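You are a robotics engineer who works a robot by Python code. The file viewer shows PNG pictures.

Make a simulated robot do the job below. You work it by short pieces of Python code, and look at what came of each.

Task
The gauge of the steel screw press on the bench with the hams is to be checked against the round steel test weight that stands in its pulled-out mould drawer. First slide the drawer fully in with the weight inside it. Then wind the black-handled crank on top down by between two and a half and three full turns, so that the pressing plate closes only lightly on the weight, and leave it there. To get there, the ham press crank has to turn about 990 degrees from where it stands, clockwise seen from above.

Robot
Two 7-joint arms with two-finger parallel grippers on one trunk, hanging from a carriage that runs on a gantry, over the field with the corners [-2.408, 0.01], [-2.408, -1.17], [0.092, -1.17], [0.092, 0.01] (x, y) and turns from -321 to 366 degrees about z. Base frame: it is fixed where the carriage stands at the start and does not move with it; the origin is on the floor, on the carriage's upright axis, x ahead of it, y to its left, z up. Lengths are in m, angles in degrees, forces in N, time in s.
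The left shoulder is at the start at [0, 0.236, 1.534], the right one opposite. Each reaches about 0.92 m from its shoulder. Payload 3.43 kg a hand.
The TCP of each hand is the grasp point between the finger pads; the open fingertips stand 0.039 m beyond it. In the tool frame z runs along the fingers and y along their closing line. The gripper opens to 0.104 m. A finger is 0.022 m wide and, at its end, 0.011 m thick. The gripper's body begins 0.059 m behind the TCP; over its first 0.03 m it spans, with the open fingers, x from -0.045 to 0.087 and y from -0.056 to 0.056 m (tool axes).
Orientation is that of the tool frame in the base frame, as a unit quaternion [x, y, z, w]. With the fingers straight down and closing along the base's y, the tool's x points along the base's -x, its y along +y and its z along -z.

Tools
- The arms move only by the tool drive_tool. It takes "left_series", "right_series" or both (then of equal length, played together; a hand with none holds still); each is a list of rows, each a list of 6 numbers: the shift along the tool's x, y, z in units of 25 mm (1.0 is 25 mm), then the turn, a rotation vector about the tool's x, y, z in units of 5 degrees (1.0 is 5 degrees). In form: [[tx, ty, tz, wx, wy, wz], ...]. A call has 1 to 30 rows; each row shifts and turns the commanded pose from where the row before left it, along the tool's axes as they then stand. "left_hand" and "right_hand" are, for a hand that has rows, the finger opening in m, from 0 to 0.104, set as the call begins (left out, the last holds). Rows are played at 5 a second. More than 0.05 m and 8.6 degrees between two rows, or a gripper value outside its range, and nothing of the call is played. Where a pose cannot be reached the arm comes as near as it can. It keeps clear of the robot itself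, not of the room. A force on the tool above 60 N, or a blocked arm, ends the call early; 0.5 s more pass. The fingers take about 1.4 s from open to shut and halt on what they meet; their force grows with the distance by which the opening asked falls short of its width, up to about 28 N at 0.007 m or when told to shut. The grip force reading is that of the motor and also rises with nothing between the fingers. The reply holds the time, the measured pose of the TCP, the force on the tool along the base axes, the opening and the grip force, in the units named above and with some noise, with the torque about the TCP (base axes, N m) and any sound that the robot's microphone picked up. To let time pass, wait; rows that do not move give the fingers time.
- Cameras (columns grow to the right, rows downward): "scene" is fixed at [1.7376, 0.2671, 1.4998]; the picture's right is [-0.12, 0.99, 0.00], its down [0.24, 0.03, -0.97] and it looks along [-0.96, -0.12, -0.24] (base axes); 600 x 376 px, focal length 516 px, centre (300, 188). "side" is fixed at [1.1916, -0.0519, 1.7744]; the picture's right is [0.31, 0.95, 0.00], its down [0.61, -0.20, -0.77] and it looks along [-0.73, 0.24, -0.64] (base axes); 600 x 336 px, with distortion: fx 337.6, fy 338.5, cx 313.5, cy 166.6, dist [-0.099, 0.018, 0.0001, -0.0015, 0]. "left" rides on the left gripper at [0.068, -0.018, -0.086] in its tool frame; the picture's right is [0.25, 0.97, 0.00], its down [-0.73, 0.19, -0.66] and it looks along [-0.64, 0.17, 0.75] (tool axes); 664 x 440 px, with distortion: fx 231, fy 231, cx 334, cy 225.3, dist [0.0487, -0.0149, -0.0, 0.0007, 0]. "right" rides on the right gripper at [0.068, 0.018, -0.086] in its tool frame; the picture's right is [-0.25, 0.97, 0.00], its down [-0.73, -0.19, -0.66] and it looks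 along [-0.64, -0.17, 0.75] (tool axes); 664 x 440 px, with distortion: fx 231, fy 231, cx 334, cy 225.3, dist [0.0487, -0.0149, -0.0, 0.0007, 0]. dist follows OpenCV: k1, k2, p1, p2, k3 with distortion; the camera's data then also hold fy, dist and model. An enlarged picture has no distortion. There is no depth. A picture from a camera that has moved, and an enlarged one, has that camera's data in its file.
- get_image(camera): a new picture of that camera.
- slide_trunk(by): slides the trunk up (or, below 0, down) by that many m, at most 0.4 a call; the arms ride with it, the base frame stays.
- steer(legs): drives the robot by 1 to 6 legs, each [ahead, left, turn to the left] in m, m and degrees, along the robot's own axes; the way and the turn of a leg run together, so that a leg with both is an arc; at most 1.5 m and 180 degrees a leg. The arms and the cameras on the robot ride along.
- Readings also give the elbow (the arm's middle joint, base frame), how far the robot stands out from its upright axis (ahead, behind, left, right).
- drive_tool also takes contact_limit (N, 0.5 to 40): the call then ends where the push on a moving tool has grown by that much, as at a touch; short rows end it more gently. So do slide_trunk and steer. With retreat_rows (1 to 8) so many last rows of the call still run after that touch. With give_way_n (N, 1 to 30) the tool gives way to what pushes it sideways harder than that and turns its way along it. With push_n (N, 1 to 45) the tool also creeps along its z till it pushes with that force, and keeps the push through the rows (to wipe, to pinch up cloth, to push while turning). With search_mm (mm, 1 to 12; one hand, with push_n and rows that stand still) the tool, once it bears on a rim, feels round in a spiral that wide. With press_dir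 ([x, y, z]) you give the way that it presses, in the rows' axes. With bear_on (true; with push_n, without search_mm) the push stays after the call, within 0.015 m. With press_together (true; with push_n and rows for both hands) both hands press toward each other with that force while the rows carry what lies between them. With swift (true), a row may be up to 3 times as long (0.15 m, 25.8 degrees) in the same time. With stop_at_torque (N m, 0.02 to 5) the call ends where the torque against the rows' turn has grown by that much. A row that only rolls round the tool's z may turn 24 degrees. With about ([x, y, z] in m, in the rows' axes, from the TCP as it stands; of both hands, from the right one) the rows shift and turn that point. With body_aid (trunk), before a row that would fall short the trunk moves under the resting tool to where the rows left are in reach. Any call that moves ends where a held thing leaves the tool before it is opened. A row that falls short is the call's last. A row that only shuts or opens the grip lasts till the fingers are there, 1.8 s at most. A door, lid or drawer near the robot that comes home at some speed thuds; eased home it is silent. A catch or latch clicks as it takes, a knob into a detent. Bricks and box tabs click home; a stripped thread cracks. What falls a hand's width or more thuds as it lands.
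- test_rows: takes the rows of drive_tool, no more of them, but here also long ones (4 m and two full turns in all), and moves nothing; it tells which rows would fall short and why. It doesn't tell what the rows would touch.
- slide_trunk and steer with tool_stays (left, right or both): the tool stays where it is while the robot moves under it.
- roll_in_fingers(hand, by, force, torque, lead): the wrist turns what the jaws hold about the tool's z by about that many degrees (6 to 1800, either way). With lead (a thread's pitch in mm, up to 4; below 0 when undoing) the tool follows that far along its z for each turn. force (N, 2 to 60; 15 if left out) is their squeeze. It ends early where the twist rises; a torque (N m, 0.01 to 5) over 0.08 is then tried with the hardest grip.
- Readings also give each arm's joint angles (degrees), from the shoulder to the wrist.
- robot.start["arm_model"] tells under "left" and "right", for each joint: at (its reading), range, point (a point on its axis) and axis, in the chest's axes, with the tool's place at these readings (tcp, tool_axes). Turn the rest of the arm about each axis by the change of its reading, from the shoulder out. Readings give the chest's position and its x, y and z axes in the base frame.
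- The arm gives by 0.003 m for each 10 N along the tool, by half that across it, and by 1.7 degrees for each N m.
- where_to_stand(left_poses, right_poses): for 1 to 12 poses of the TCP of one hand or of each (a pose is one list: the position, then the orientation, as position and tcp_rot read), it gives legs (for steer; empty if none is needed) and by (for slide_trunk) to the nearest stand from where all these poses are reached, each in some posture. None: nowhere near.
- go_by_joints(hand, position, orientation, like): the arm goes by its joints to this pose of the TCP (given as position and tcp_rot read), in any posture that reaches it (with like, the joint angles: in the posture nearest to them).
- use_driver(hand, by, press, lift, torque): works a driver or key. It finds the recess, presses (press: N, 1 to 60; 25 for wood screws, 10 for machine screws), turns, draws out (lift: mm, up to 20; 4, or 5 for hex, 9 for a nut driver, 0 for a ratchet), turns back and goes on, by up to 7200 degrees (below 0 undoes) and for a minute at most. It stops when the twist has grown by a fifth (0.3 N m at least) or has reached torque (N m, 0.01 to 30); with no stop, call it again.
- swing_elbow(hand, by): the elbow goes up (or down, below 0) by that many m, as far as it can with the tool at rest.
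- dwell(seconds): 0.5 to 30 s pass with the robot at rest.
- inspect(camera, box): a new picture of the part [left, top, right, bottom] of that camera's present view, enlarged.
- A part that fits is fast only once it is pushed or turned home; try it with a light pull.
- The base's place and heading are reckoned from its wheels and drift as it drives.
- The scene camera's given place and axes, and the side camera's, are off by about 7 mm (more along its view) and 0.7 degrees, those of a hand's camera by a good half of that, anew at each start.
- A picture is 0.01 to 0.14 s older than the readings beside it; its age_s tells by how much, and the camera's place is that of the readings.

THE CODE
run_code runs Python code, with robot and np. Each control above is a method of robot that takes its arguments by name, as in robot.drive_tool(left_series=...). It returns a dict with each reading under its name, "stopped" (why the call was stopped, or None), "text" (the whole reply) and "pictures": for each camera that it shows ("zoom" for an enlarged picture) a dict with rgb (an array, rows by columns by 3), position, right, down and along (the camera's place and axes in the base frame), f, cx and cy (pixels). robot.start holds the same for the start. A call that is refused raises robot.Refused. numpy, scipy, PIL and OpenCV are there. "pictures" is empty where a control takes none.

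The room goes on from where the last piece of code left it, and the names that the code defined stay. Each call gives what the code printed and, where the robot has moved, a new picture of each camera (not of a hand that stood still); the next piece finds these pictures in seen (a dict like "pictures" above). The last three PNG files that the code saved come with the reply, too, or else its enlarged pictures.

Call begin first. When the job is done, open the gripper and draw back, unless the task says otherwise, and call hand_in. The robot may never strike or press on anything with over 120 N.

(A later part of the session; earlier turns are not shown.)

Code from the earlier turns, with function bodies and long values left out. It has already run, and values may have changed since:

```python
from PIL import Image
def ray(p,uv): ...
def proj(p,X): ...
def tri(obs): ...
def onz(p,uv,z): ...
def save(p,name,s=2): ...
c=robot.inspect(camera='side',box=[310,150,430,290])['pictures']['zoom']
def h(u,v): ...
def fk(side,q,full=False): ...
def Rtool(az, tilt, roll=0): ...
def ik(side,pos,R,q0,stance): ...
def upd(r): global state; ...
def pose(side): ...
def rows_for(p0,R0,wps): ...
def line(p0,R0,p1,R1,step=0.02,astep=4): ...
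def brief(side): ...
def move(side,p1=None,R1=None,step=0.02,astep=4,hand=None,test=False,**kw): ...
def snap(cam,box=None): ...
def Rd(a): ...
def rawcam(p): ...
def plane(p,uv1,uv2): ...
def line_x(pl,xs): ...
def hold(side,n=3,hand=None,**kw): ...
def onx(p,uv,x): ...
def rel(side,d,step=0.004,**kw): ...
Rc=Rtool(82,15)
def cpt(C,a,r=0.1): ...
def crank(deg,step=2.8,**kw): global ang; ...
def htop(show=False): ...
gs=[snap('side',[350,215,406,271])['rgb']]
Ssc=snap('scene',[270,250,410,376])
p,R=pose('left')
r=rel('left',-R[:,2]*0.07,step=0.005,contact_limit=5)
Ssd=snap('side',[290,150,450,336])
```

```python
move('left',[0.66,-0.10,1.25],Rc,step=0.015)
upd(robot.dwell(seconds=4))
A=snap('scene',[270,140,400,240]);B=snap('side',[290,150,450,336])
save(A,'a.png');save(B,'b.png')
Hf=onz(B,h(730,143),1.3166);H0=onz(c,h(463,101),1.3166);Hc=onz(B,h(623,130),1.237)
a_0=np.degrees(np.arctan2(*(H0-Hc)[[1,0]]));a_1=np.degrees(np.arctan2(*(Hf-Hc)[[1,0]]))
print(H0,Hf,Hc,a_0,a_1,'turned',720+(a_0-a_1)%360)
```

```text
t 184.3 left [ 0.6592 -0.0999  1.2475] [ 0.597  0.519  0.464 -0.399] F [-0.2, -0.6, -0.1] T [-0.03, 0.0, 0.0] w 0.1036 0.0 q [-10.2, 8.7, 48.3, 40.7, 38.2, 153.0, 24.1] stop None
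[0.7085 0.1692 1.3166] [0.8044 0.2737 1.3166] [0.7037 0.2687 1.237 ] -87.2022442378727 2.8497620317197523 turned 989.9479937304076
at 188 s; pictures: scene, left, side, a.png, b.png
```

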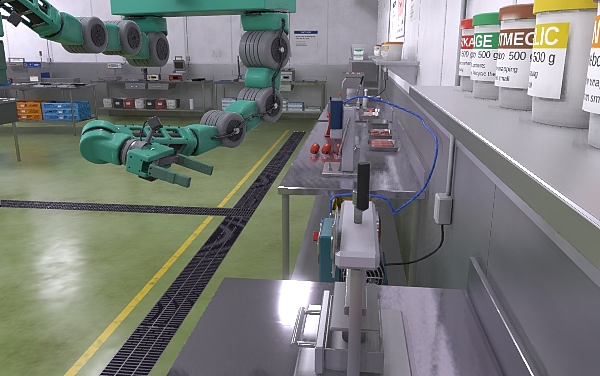

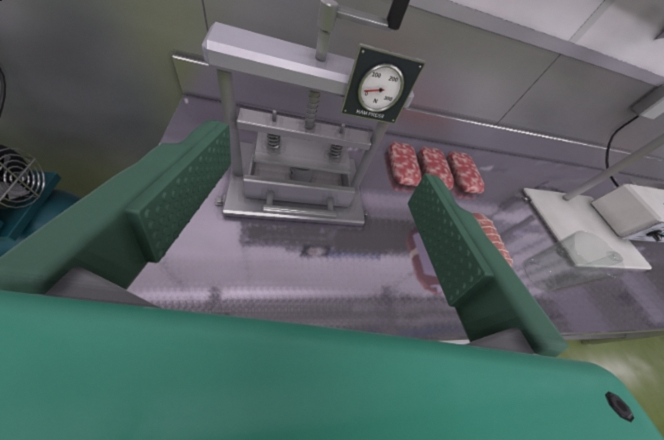

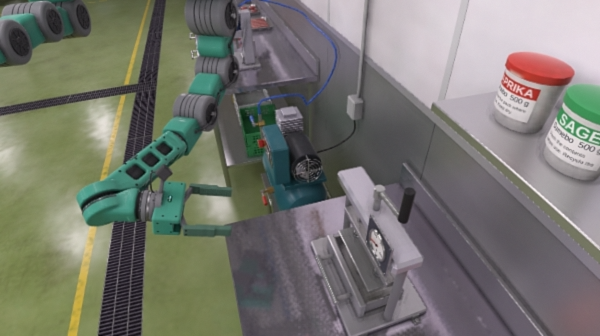

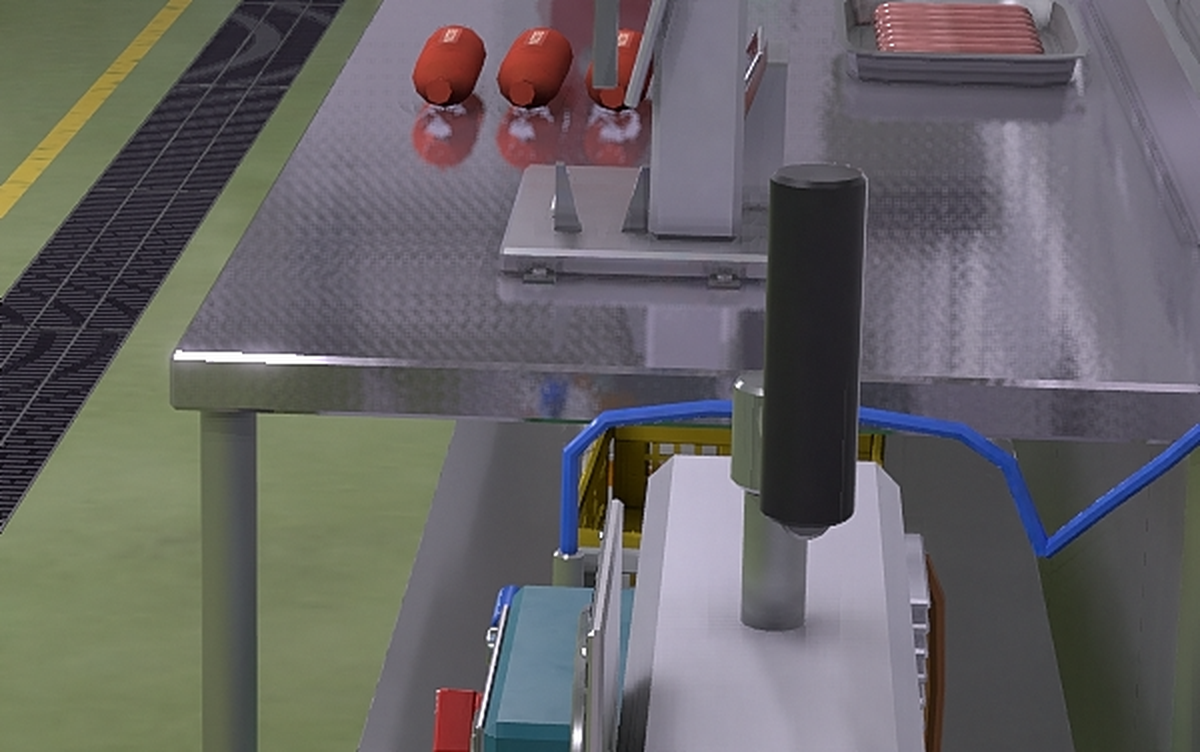

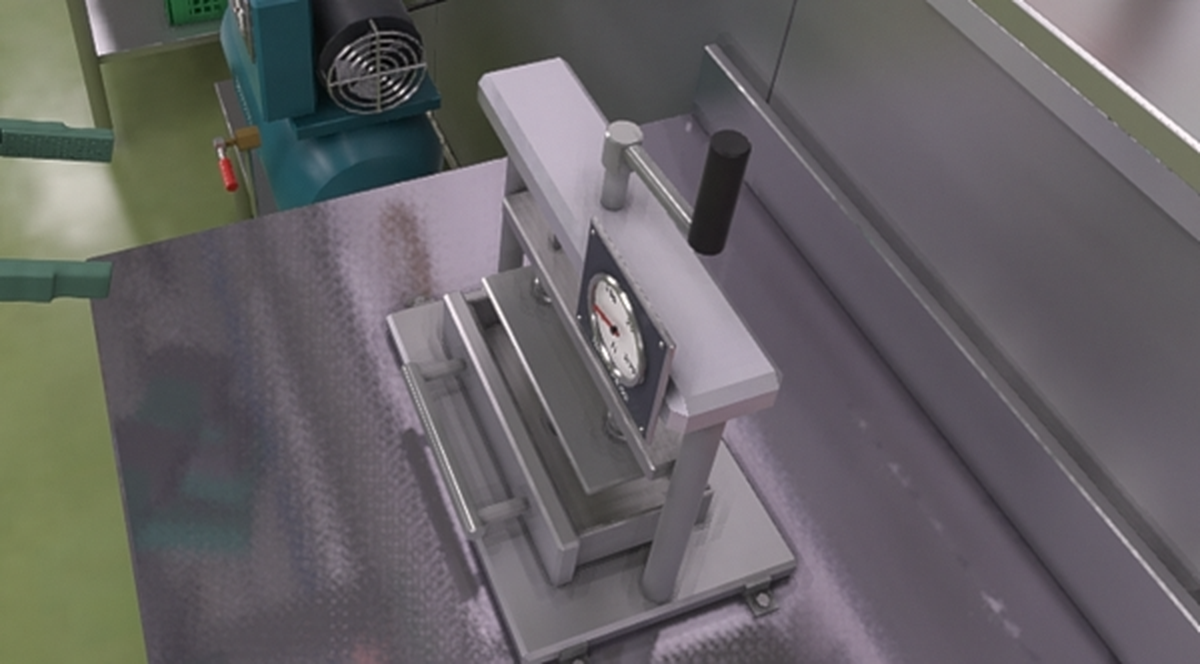

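Request:
hand_in()

```text
Handed in.
```

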